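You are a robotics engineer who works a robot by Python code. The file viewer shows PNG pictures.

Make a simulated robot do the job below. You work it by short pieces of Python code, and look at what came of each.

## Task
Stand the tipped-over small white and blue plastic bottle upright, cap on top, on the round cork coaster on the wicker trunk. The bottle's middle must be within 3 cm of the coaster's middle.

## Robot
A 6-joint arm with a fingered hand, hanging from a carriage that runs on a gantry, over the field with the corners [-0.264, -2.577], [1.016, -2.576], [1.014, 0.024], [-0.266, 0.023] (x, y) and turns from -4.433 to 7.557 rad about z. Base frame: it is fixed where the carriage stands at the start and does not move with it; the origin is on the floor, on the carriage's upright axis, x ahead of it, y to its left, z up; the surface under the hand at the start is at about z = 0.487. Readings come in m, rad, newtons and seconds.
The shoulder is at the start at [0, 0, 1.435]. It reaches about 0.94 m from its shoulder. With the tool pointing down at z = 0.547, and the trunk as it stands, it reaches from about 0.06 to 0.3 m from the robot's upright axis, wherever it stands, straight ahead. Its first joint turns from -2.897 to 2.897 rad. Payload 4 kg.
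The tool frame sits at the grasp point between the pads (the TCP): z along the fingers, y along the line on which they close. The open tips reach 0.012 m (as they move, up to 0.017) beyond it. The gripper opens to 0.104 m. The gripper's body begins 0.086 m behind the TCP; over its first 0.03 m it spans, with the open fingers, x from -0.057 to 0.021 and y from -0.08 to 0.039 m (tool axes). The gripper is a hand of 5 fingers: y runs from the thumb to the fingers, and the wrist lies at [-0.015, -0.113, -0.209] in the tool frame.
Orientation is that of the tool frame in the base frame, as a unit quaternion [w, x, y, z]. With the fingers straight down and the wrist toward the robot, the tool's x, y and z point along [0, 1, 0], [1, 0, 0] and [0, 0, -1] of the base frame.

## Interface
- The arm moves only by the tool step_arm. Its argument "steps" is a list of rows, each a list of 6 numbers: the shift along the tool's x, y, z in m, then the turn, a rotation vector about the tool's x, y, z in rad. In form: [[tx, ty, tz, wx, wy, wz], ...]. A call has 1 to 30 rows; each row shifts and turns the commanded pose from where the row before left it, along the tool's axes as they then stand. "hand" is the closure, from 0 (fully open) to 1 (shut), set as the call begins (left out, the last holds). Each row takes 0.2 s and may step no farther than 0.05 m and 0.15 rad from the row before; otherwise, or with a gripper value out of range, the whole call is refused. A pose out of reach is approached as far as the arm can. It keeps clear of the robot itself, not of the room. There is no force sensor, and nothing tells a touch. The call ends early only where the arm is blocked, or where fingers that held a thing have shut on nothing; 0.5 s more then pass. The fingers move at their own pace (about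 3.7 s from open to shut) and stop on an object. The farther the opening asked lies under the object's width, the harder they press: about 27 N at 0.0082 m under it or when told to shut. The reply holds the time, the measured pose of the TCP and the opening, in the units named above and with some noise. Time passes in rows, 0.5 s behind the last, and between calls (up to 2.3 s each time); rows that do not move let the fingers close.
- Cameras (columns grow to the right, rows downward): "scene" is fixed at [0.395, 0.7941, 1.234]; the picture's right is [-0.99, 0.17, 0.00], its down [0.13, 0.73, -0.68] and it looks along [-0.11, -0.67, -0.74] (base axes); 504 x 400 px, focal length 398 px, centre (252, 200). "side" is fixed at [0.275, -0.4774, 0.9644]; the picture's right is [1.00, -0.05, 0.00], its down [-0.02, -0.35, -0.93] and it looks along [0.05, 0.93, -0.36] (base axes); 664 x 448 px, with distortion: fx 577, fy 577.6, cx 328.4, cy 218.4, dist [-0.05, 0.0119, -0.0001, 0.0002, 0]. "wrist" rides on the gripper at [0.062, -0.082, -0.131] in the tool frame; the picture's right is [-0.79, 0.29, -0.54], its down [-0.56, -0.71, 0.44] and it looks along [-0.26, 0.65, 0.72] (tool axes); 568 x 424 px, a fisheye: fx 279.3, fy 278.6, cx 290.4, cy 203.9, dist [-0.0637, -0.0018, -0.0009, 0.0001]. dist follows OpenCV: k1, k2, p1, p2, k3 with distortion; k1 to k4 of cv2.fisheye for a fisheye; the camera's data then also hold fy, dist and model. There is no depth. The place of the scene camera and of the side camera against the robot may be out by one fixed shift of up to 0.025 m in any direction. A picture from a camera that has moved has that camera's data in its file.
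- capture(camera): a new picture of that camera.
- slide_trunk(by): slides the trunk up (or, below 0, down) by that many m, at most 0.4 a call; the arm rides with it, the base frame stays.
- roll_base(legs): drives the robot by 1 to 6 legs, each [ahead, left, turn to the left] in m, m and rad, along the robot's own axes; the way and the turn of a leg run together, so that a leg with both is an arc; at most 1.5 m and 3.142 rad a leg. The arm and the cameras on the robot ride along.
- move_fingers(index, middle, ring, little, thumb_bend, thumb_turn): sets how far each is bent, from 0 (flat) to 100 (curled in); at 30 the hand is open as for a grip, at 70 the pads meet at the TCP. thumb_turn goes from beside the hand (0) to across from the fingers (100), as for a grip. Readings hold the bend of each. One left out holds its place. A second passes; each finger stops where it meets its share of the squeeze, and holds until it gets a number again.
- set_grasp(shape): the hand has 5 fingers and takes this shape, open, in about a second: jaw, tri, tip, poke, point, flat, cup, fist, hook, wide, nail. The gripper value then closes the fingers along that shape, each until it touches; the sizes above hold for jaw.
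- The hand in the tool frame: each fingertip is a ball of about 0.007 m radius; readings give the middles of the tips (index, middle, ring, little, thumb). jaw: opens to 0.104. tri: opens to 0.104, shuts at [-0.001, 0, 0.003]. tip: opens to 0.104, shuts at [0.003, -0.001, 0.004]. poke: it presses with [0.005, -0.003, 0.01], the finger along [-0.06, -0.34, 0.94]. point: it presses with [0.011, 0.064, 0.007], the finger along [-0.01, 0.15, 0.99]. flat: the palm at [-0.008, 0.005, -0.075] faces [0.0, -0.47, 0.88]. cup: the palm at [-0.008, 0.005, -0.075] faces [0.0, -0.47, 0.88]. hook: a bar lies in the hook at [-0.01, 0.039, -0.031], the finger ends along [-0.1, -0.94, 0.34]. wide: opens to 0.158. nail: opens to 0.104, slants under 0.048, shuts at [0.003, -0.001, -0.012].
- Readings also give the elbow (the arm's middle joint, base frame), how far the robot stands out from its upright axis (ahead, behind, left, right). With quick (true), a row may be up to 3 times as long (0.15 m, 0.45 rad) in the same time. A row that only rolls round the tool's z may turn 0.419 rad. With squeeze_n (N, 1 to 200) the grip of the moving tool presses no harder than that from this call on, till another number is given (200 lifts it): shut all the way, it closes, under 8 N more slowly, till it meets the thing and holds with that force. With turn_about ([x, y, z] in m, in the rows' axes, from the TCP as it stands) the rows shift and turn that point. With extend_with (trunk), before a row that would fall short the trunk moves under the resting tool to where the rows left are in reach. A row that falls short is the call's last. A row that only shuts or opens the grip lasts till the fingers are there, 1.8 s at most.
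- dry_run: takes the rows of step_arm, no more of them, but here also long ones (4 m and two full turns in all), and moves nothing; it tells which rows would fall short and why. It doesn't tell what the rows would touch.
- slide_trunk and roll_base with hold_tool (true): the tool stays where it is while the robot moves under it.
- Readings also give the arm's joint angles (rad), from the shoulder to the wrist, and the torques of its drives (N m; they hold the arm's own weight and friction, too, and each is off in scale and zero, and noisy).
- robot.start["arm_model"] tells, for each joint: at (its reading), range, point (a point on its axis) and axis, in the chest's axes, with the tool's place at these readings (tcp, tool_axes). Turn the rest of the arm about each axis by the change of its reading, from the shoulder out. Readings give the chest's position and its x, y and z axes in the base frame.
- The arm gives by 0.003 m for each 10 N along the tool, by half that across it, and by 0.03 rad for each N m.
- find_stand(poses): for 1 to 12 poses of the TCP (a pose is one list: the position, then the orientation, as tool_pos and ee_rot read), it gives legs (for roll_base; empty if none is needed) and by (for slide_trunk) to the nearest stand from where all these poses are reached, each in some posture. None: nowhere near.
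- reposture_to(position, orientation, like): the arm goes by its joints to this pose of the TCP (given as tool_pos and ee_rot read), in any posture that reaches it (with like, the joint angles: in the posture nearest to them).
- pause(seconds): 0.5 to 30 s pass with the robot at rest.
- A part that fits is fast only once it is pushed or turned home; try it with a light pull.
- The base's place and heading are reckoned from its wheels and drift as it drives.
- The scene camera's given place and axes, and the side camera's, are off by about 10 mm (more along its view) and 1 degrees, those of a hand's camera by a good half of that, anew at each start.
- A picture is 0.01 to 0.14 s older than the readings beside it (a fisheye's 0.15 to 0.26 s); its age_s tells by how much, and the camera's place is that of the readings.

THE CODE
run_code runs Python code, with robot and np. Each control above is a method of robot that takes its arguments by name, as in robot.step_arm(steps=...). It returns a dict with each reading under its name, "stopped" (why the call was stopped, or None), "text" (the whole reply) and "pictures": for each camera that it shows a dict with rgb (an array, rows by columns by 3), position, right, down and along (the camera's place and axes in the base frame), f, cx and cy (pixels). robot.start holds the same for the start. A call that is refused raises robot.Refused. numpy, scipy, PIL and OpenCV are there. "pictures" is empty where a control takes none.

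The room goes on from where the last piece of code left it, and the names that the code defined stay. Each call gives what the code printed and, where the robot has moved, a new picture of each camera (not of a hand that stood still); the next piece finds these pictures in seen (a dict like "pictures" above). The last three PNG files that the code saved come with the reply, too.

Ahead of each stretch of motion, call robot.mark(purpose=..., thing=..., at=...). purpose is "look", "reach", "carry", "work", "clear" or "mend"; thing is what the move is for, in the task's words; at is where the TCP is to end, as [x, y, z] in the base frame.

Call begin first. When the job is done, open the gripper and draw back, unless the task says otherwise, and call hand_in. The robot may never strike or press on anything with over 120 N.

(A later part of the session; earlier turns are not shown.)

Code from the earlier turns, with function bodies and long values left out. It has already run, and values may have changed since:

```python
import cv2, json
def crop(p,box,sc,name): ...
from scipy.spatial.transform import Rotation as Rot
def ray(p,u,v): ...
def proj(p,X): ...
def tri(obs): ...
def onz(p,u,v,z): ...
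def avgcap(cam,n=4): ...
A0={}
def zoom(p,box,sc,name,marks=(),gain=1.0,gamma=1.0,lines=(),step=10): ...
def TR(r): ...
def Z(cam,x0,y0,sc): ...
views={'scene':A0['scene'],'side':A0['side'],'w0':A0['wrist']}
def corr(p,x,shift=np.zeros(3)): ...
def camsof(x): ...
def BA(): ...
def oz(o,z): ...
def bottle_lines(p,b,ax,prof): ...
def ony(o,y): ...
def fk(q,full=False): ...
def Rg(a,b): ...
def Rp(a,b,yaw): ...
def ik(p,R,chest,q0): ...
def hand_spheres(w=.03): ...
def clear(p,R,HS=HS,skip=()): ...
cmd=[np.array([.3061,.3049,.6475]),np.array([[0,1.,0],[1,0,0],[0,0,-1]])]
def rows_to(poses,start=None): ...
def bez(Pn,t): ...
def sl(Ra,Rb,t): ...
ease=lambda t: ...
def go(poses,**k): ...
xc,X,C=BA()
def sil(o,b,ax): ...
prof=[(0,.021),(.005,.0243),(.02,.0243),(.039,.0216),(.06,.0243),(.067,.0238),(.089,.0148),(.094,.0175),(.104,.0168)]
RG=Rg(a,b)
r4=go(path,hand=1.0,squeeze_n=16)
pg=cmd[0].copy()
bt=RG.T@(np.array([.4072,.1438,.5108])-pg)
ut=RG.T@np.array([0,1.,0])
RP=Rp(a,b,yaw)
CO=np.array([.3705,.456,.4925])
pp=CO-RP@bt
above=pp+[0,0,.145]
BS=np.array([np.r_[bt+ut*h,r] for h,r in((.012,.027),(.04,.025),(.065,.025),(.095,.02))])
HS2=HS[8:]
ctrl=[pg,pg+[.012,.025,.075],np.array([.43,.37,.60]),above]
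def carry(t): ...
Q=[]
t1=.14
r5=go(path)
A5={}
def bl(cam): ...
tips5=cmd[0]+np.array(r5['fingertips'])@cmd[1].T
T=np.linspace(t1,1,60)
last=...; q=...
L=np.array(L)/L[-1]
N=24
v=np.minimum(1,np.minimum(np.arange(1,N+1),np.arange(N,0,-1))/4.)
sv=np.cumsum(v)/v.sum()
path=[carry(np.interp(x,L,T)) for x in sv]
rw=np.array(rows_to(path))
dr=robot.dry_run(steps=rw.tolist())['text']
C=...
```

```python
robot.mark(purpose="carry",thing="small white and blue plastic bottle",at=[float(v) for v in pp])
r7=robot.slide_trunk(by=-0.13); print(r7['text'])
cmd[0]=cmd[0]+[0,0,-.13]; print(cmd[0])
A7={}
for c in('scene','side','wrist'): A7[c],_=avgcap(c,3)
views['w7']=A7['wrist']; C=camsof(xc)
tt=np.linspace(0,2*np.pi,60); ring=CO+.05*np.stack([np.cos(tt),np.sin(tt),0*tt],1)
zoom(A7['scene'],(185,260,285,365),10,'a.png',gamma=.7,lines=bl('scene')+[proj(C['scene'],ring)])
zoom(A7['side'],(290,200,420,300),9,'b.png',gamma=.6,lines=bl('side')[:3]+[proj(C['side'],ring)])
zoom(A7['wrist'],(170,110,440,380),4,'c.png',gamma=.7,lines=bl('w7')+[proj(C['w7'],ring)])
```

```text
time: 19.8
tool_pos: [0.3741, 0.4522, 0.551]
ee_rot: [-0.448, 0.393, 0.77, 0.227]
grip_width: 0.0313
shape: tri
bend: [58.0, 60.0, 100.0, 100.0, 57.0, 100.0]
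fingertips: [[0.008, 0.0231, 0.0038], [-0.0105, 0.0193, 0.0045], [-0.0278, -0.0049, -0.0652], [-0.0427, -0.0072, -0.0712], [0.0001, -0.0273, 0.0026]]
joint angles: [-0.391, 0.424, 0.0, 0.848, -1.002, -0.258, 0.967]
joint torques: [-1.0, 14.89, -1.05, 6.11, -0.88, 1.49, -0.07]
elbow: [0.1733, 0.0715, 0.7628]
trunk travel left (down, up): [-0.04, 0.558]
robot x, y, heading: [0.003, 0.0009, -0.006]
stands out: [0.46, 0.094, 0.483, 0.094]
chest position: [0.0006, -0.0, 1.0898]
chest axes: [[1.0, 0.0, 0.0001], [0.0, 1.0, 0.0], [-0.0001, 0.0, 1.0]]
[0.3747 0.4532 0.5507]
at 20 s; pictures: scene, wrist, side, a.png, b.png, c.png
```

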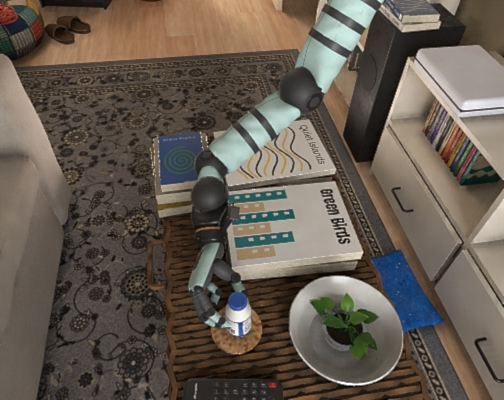

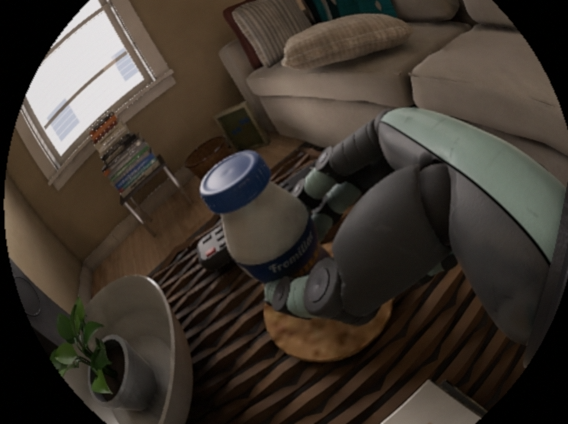

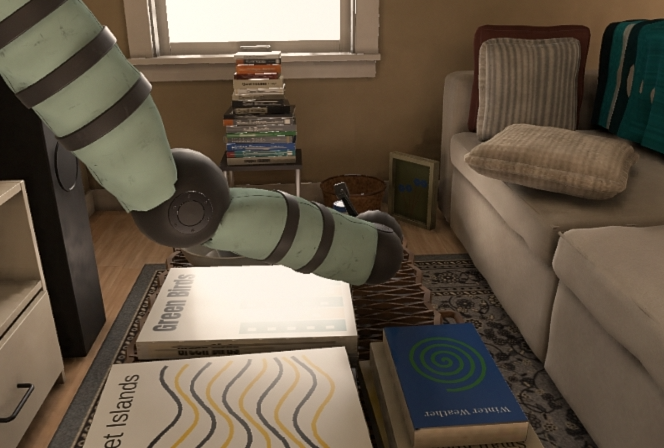

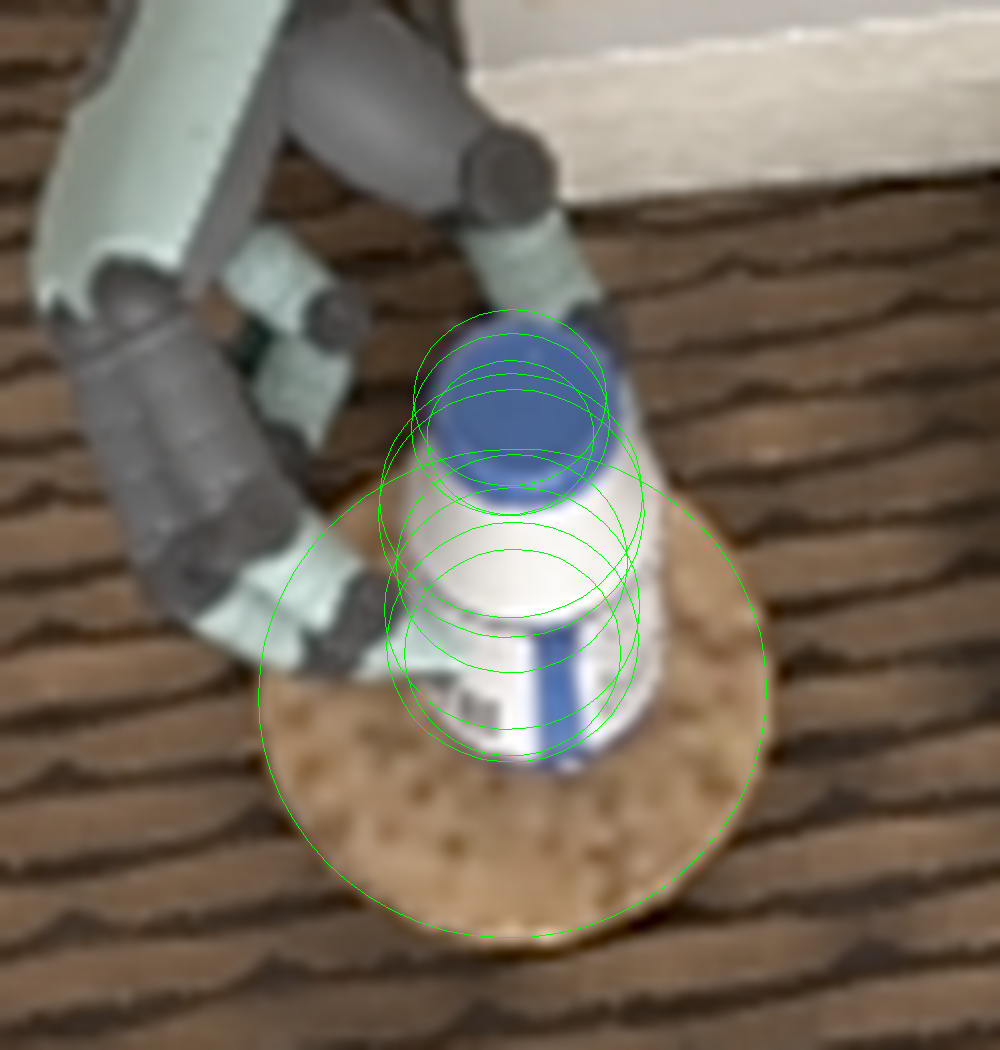

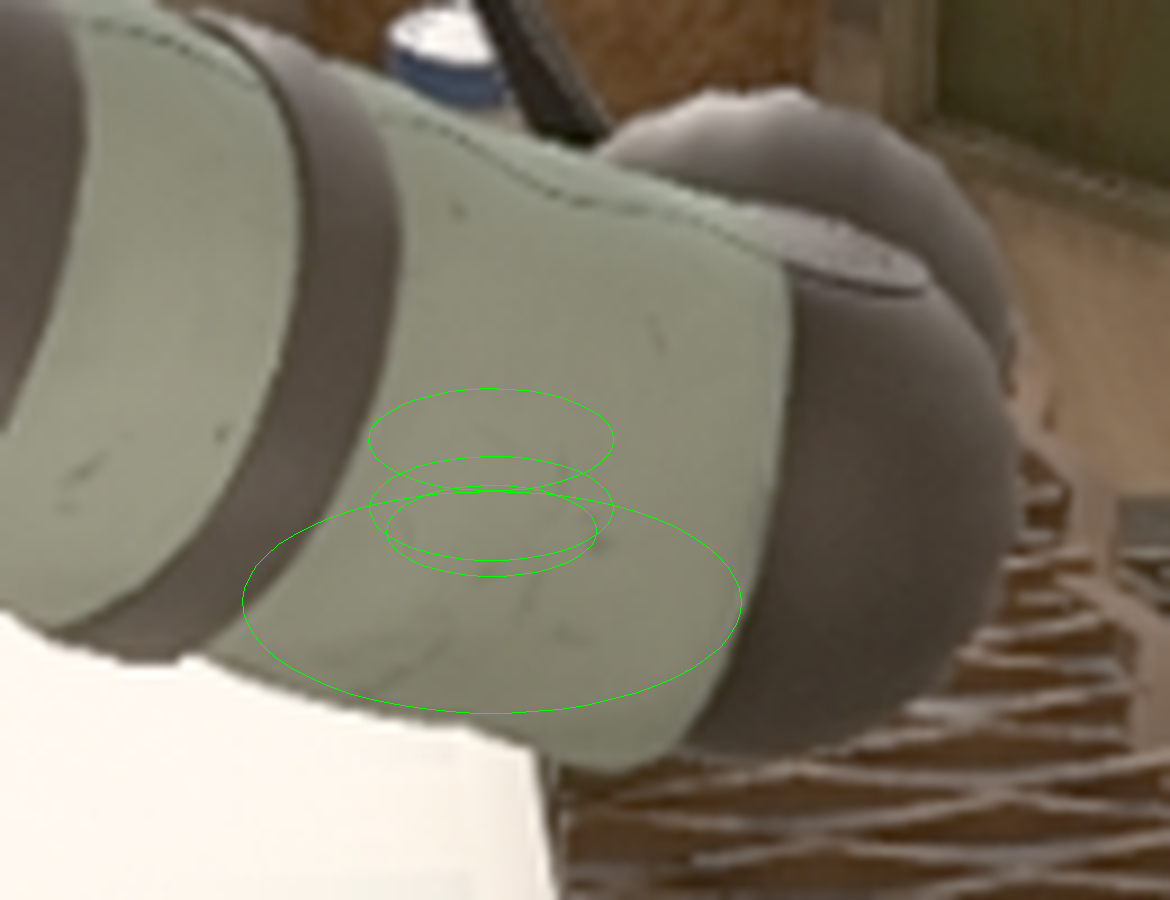

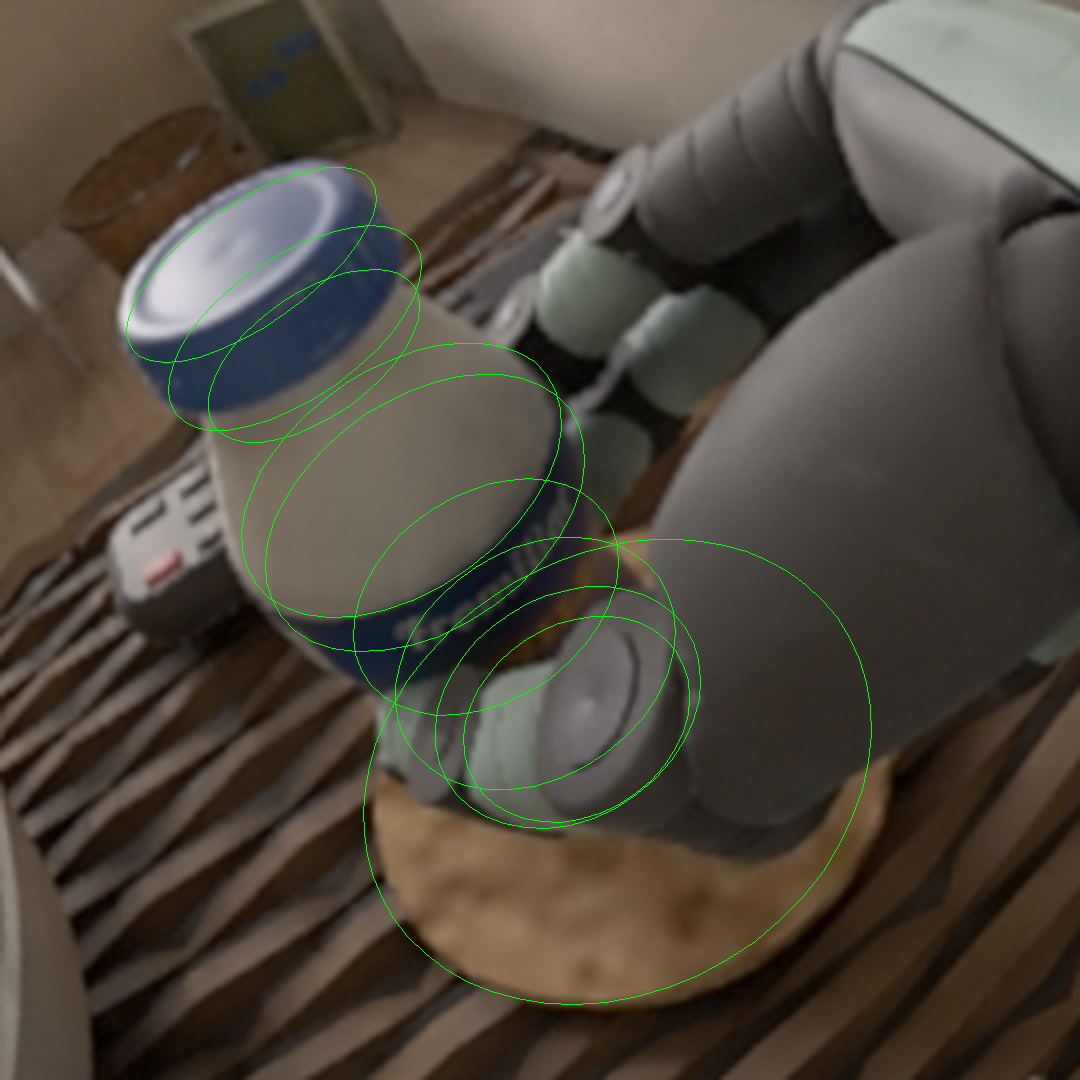

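```python
tgt=cmd[0]+[.002,0,-.0155]; RP2=Rot.from_euler('y',-1.3,degrees=True).as_matrix()@cmd[1]
robot.mark(purpose="carry",thing="small white and blue plastic bottle",at=[float(v) for v in tgt])
path=[(cmd[0]+(tgt-cmd[0])*t,sl(cmd[1],RP2,t)) for t in(.2,.5,.75,.9,1)]
r8=go(path)
A8={}
for c in('scene','side','wrist'): A8[c],_=avgcap(c,3)
views['w8']=A8['wrist']; C=camsof(xc)
zoom(A8['scene'],(185,260,285,365),10,'a.png',gamma=.7)
zoom(A8['wrist'],(170,110,440,380),4,'c.png',gamma=.7)
def shift(pa,pb,box):
    f=lambda p:cv2.cvtColor(np.asarray(p['rgb'],np.float32)[box[1]:box[3],box[0]:box[2]],cv2.COLOR_RGB2GRAY)
    return cv2.findTransformECC(f(pa),f(pb),np.eye(2,3,dtype=np.float32),cv2.MOTION_TRANSLATION)[1][:,2]
print('in-hand shift',shift(A7['wrist'],A8['wrist'],(250,235,305,275)),shift(A7['wrist'],A8['wrist'],(218,168,260,205)))
```

```text
time: 21.0
tool_pos: [0.377, 0.4543, 0.5373]
ee_rot: [-0.437, 0.389, 0.777, 0.232]
grip_width: 0.0314
shape: tri
bend: [58.0, 60.0, 100.0, 100.0, 57.0, 100.0]
fingertips: [[0.008, 0.0231, 0.0038], [-0.0105, 0.0193, 0.0045], [-0.0278, -0.0049, -0.0652], [-0.0427, -0.0072, -0.0712], [0.0003, -0.0274, 0.0032]]
joint angles: [-0.394, 0.447, 0.0, 0.757, -0.977, -0.216, 0.883]
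joint torques: [-0.52, 12.27, -0.67, 4.56, -0.17, 0.13, -0.23]
elbow: [0.1798, 0.075, 0.7675]
joints allow a turn about the tool's z of: [1.745, -0.175]
trunk travel left (down, up): [-0.04, 0.558]
robot x, y, heading: [0.003, 0.0009, -0.006]
stands out: [0.463, 0.094, 0.483, 0.094]
chest position: [0.0006, 0.0004, 1.0899]
chest axes: [[1.0, 0.0, 0.0002], [0.0, 1.0, 0.0003], [-0.0002, -0.0003, 1.0]]
stopped None err [0.0003 0.0011 0.0021] [ 0.0009  0.0013 -0.0031]
in-hand shift [-0.7035 -1.0026] [ 0.2202 -2.1995]
at 21 s; pictures: scene, wrist, side, a.png, c.png
```

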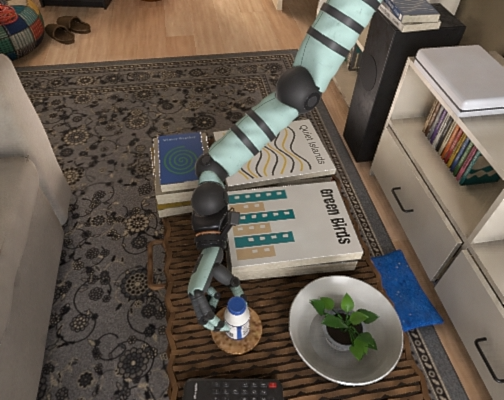

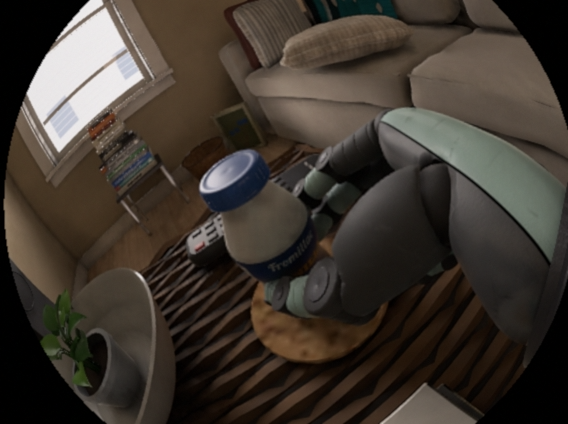

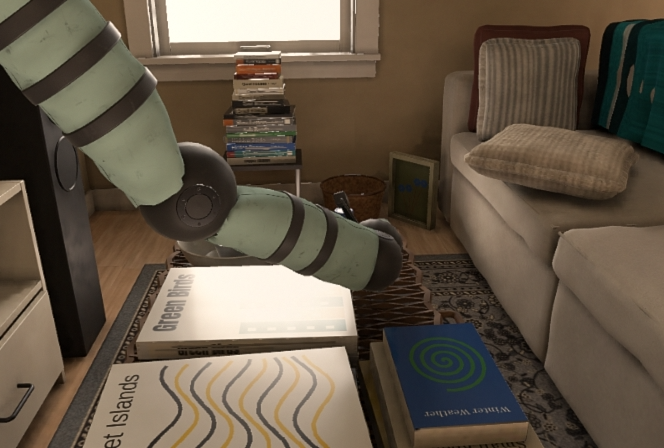

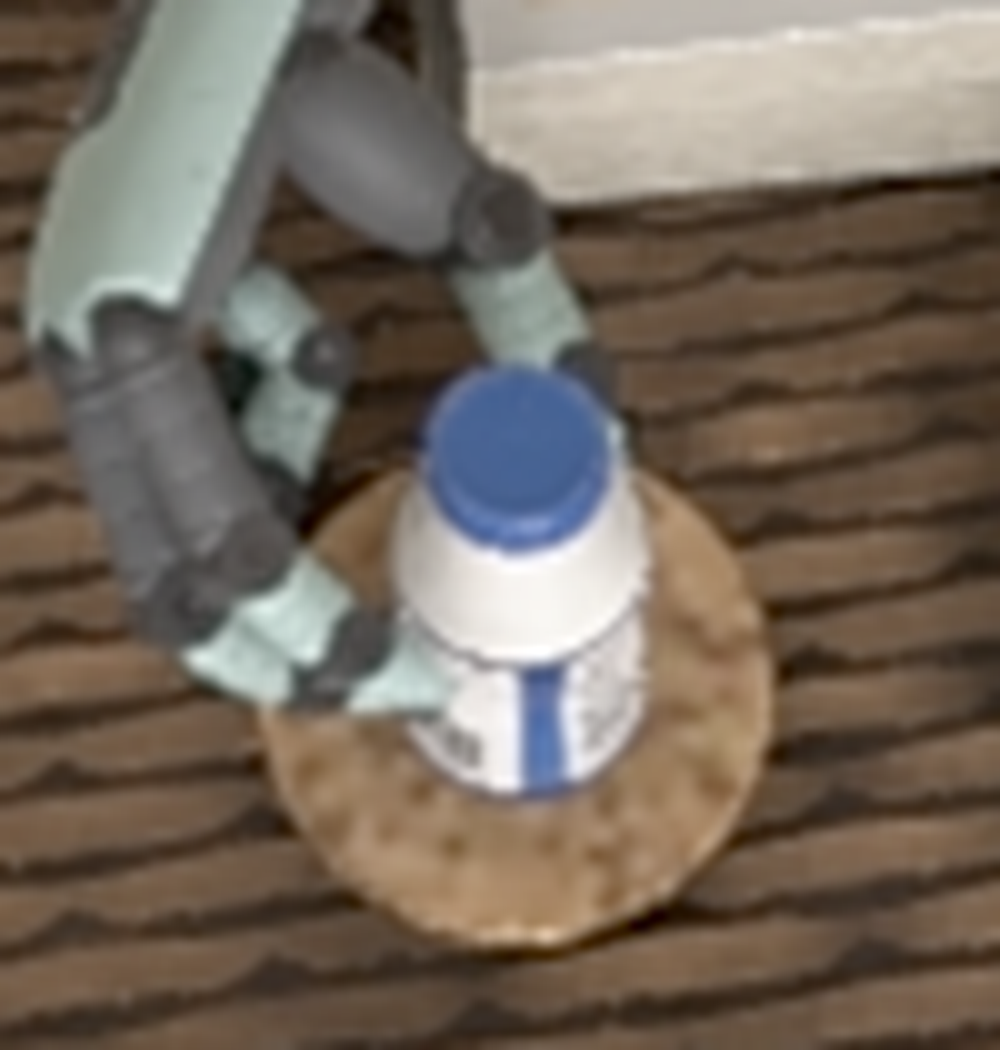

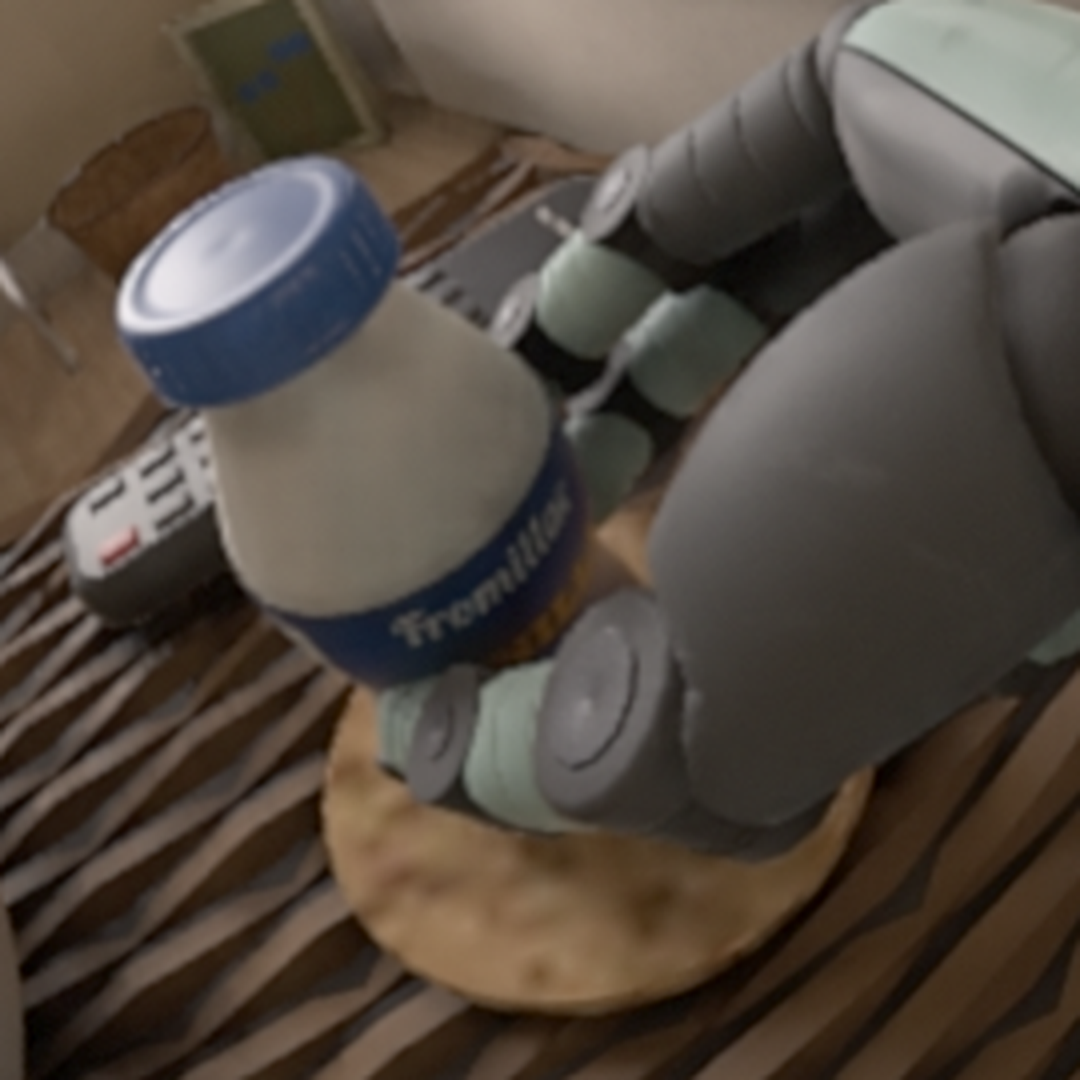

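```python
p_=cmd[0].copy(); R_=cmd[1]; zb=-R_[:,2]
end=p_+zb*.11+[0,0,.075]
N=10
back=[(bez([p_,p_+zb*.09,end],ease(t)),R_) for t in np.arange(1,N+1)/N]
q=np.array(r8['joint angles']); ok=True
for p,R in back:
    q,e=ik(p,R,np.array([0,0,1.09]),q); print(p,q.round(2),round(e,4),clear(p,R,HS2)[:1],fk(q,True)[2][4]+[0,0,1.09]); ok&=e<1e-3
dr=robot.dry_run(steps=rows_to(back))['text']; print(dr)
if ok and dr.startswith('every row is in reach'):
    robot.mark(purpose="clear",thing="small white and blue plastic bottle",at=[float(v) for v in end])
    r9=go([(p_,R_)],hand=0.0)
    if r9['grip_width']>.07: r10=go(back)
```

```text
[0.3792 0.4497 0.5378] [-0.38  0.45  0.    0.76 -0.99 -0.22  0.88] 0.0 [(0.015, 'coaster')] [0.3832 0.1548 0.6451]
[0.3857 0.4406 0.5452] [-0.36  0.45  0.    0.79 -1.02 -0.25  0.9 ] 0.0 [(0.026, 'coaster')] [0.3894 0.1454 0.6507]
[0.3945 0.4282 0.5569] [-0.32  0.44  0.    0.84 -1.06 -0.28  0.94] 0.0 [(0.04, 'top')] [0.3981 0.1327 0.6599]
[0.404  0.4149 0.5725] [-0.28  0.44  0.    0.9  -1.11 -0.31  0.98] 0.0 [(0.056, 'top')] [0.408  0.1189 0.6726]
[0.4128 0.4024 0.591 ] [-0.25  0.44  0.    0.96 -1.16 -0.35  1.04] 0.0 [(0.073, 'GBtop')] [0.4178 0.106  0.6882]
[0.4202 0.3921 0.6113] [-0.22  0.45  0.    1.03 -1.22 -0.38  1.11] 0.0 [(0.088, 'GBtop')] [0.4267 0.0953 0.7059]
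[0.4256 0.3845 0.6315] [-0.2   0.45  0.    1.09 -1.26 -0.4   1.18] 0.0 [(0.104, 'GBtop')] [0.4341 0.0874 0.7241]
[0.429  0.3796 0.6492] [-0.19  0.46  0.    1.15 -1.3  -0.42  1.25] 0.0 [(0.117, 'GBtop')] [0.4395 0.0823 0.7404]
[0.4309 0.3769 0.6617] [-0.18  0.46  0.    1.18 -1.33 -0.43  1.29] 0.0 [(0.127, 'GBtop')] [0.4429 0.0796 0.7523]
[0.4315 0.3761 0.6665] [-0.18  0.47  0.    1.2  -1.34 -0.43  1.31] 0.0 [(0.13, 'GBtop')] [0.4441 0.0788 0.7568]
every row is in reach
fingertips at the last pose, as now bent (base frame): [[0.445, 0.395, 0.671], [0.449, 0.387, 0.656], [0.469, 0.316, 0.676], [0.475, 0.305, 0.665], [0.408, 0.363, 0.665]]
time: 23.4
tool_pos: [0.3769, 0.4539, 0.5359]
ee_rot: [-0.437, 0.391, 0.776, 0.231]
grip_width: 0.1026
shape: tri
bend: [30.0, 30.0, 95.0, 96.0, 30.0, 98.0]
fingertips: [[0.0111, 0.058, 0.003], [-0.01, 0.0588, 0.0044], [-0.026, -0.0077, -0.0559], [-0.0426, -0.0101, -0.0623], [0.0005, -0.0604, 0.0017]]
joint angles: [-0.396, 0.449, 0.0, 0.749, -0.972, -0.215, 0.878]
joint torques: [-1.23, 14.24, -0.62, 6.0, -1.02, 1.2, -0.09]
elbow: [0.184, 0.0731, 0.7682]
joints allow a turn about the tool's z of: [1.745, -0.175]
trunk travel left (down, up): [-0.04, 0.558]
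robot x, y, heading: [0.003, 0.0009, -0.006]
stands out: [0.464, 0.094, 0.506, 0.094]
chest position: [0.0004, -0.0, 1.0897]
chest axes: [[1.0, 0.0, 0.0], [0.0, 1.0, 0.0], [0.0, 0.0, 1.0]]
stopped None err [0.0002 0.0007 0.0007] [0.0002 0.0004 0.0017]
time: 25.9
tool_pos: [0.4314, 0.3767, 0.6667]
ee_rot: [-0.437, 0.391, 0.776, 0.231]
grip_width: 0.1026
shape: tri
bend: [30.0, 30.0, 95.0, 96.0, 30.0, 98.0]
fingertips: [[0.0111, 0.058, 0.003], [-0.01, 0.0588, 0.0044], [-0.0262, -0.0076, -0.0553], [-0.0426, -0.0101, -0.0623], [0.0005, -0.0604, 0.0017]]
joint angles: [-0.176, 0.466, 0.0, 1.199, -1.337, -0.435, 1.312]
joint torques: [-0.48, 15.18, -0.96, 5.5, 0.09, 1.39, -0.05]
elbow: [0.1966, 0.0361, 0.7718]
joints allow a turn about the tool's z of: [0.524, -0.524]
trunk travel left (down, up): [-0.04, 0.558]
robot x, y, heading: [0.003, 0.0009, -0.006]
stands out: [0.519, 0.094, 0.428, 0.094]
chest position: [0.0003, -0.0, 1.0897]
chest axes: [[1.0, 0.0, -0.0001], [0.0, 1.0, 0.0], [0.0001, 0.0, 1.0]]
stopped None err [-0.0001  0.0006  0.0002] [0.0002 0.0004 0.0017]
at 26 s; pictures: scene, wrist, side
```

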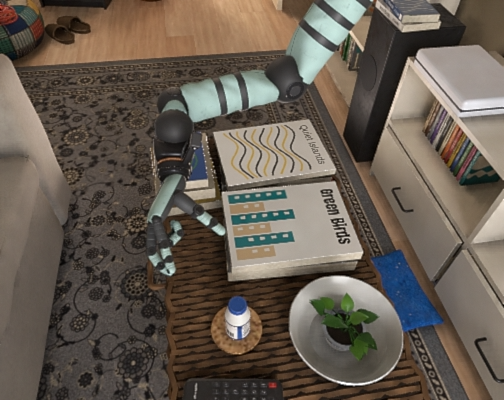

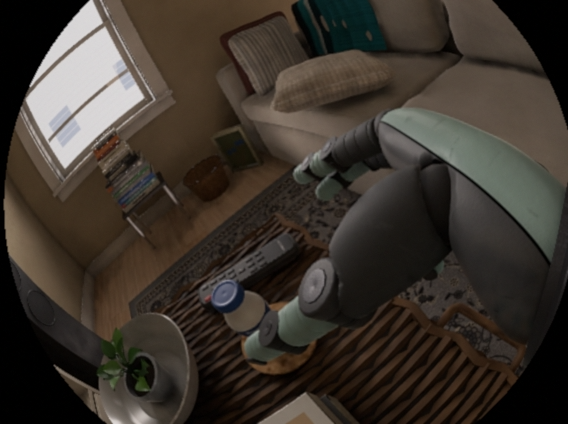

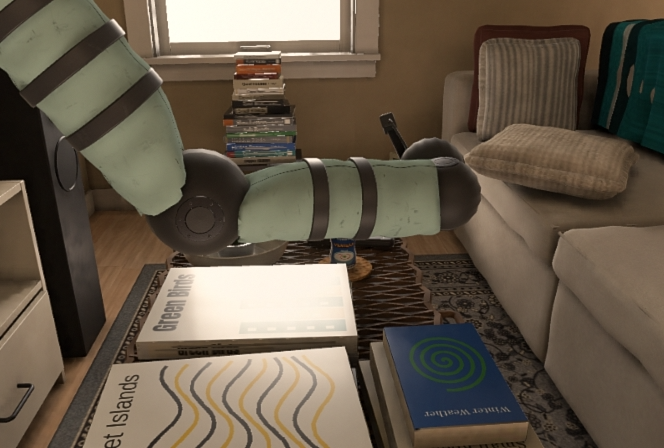

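```python
A9={}
for c in('scene','side'): A9[c],_=avgcap(c,3)
up=np.array([0,0,1.])
zoom(A9['scene'],(195,280,280,365),11,'a.png',gamma=.8,lines=[bottle_lines(C['scene'],CO,up,prof)[i] for i in(1,5,8)]+[proj(C['scene'],ring)])
im=A9['scene']['rgb']; sub=im[290:317,222:252]; m=(sub[...,2]>sub[...,0]+35); vv,uu=np.nonzero(m)
capxy=onz(C['scene'],uu.mean()+222,vv.mean()+290,CO[2]+.099); print('cap',capxy,'offset',np.linalg.norm(capxy[:2]-CO[:2]))
for n,bx in dict(GB=(240,190,350,270),QI=(235,135,320,180),bowl=(295,280,400,380),remote=(185,378,285,400)).items(): print(n,shift(A0['scene'],A9['scene'],bx))
print('blue',shift(A0['side'],A9['side'],(395,330,520,430)))
```

```text
cap [0.3678 0.4585 0.5915] offset 0.0036849927716214982
GB [0.004  0.0025]
QI [0.0054 0.0046]
bowl [0.006 0.012]
remote [-0.0024  0.0007]
blue [-0.0276 -0.0453]
at 26 s; pictures: a.png
```

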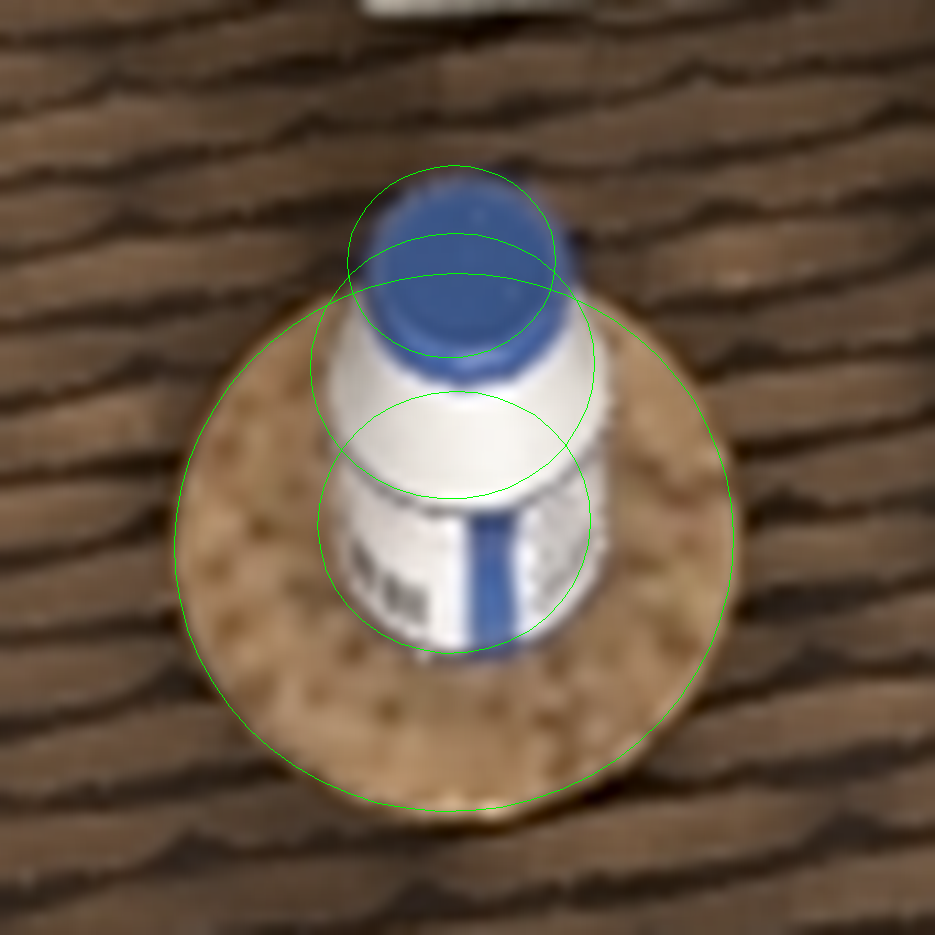

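Request:
hand_in()

```text
Handed in.
```

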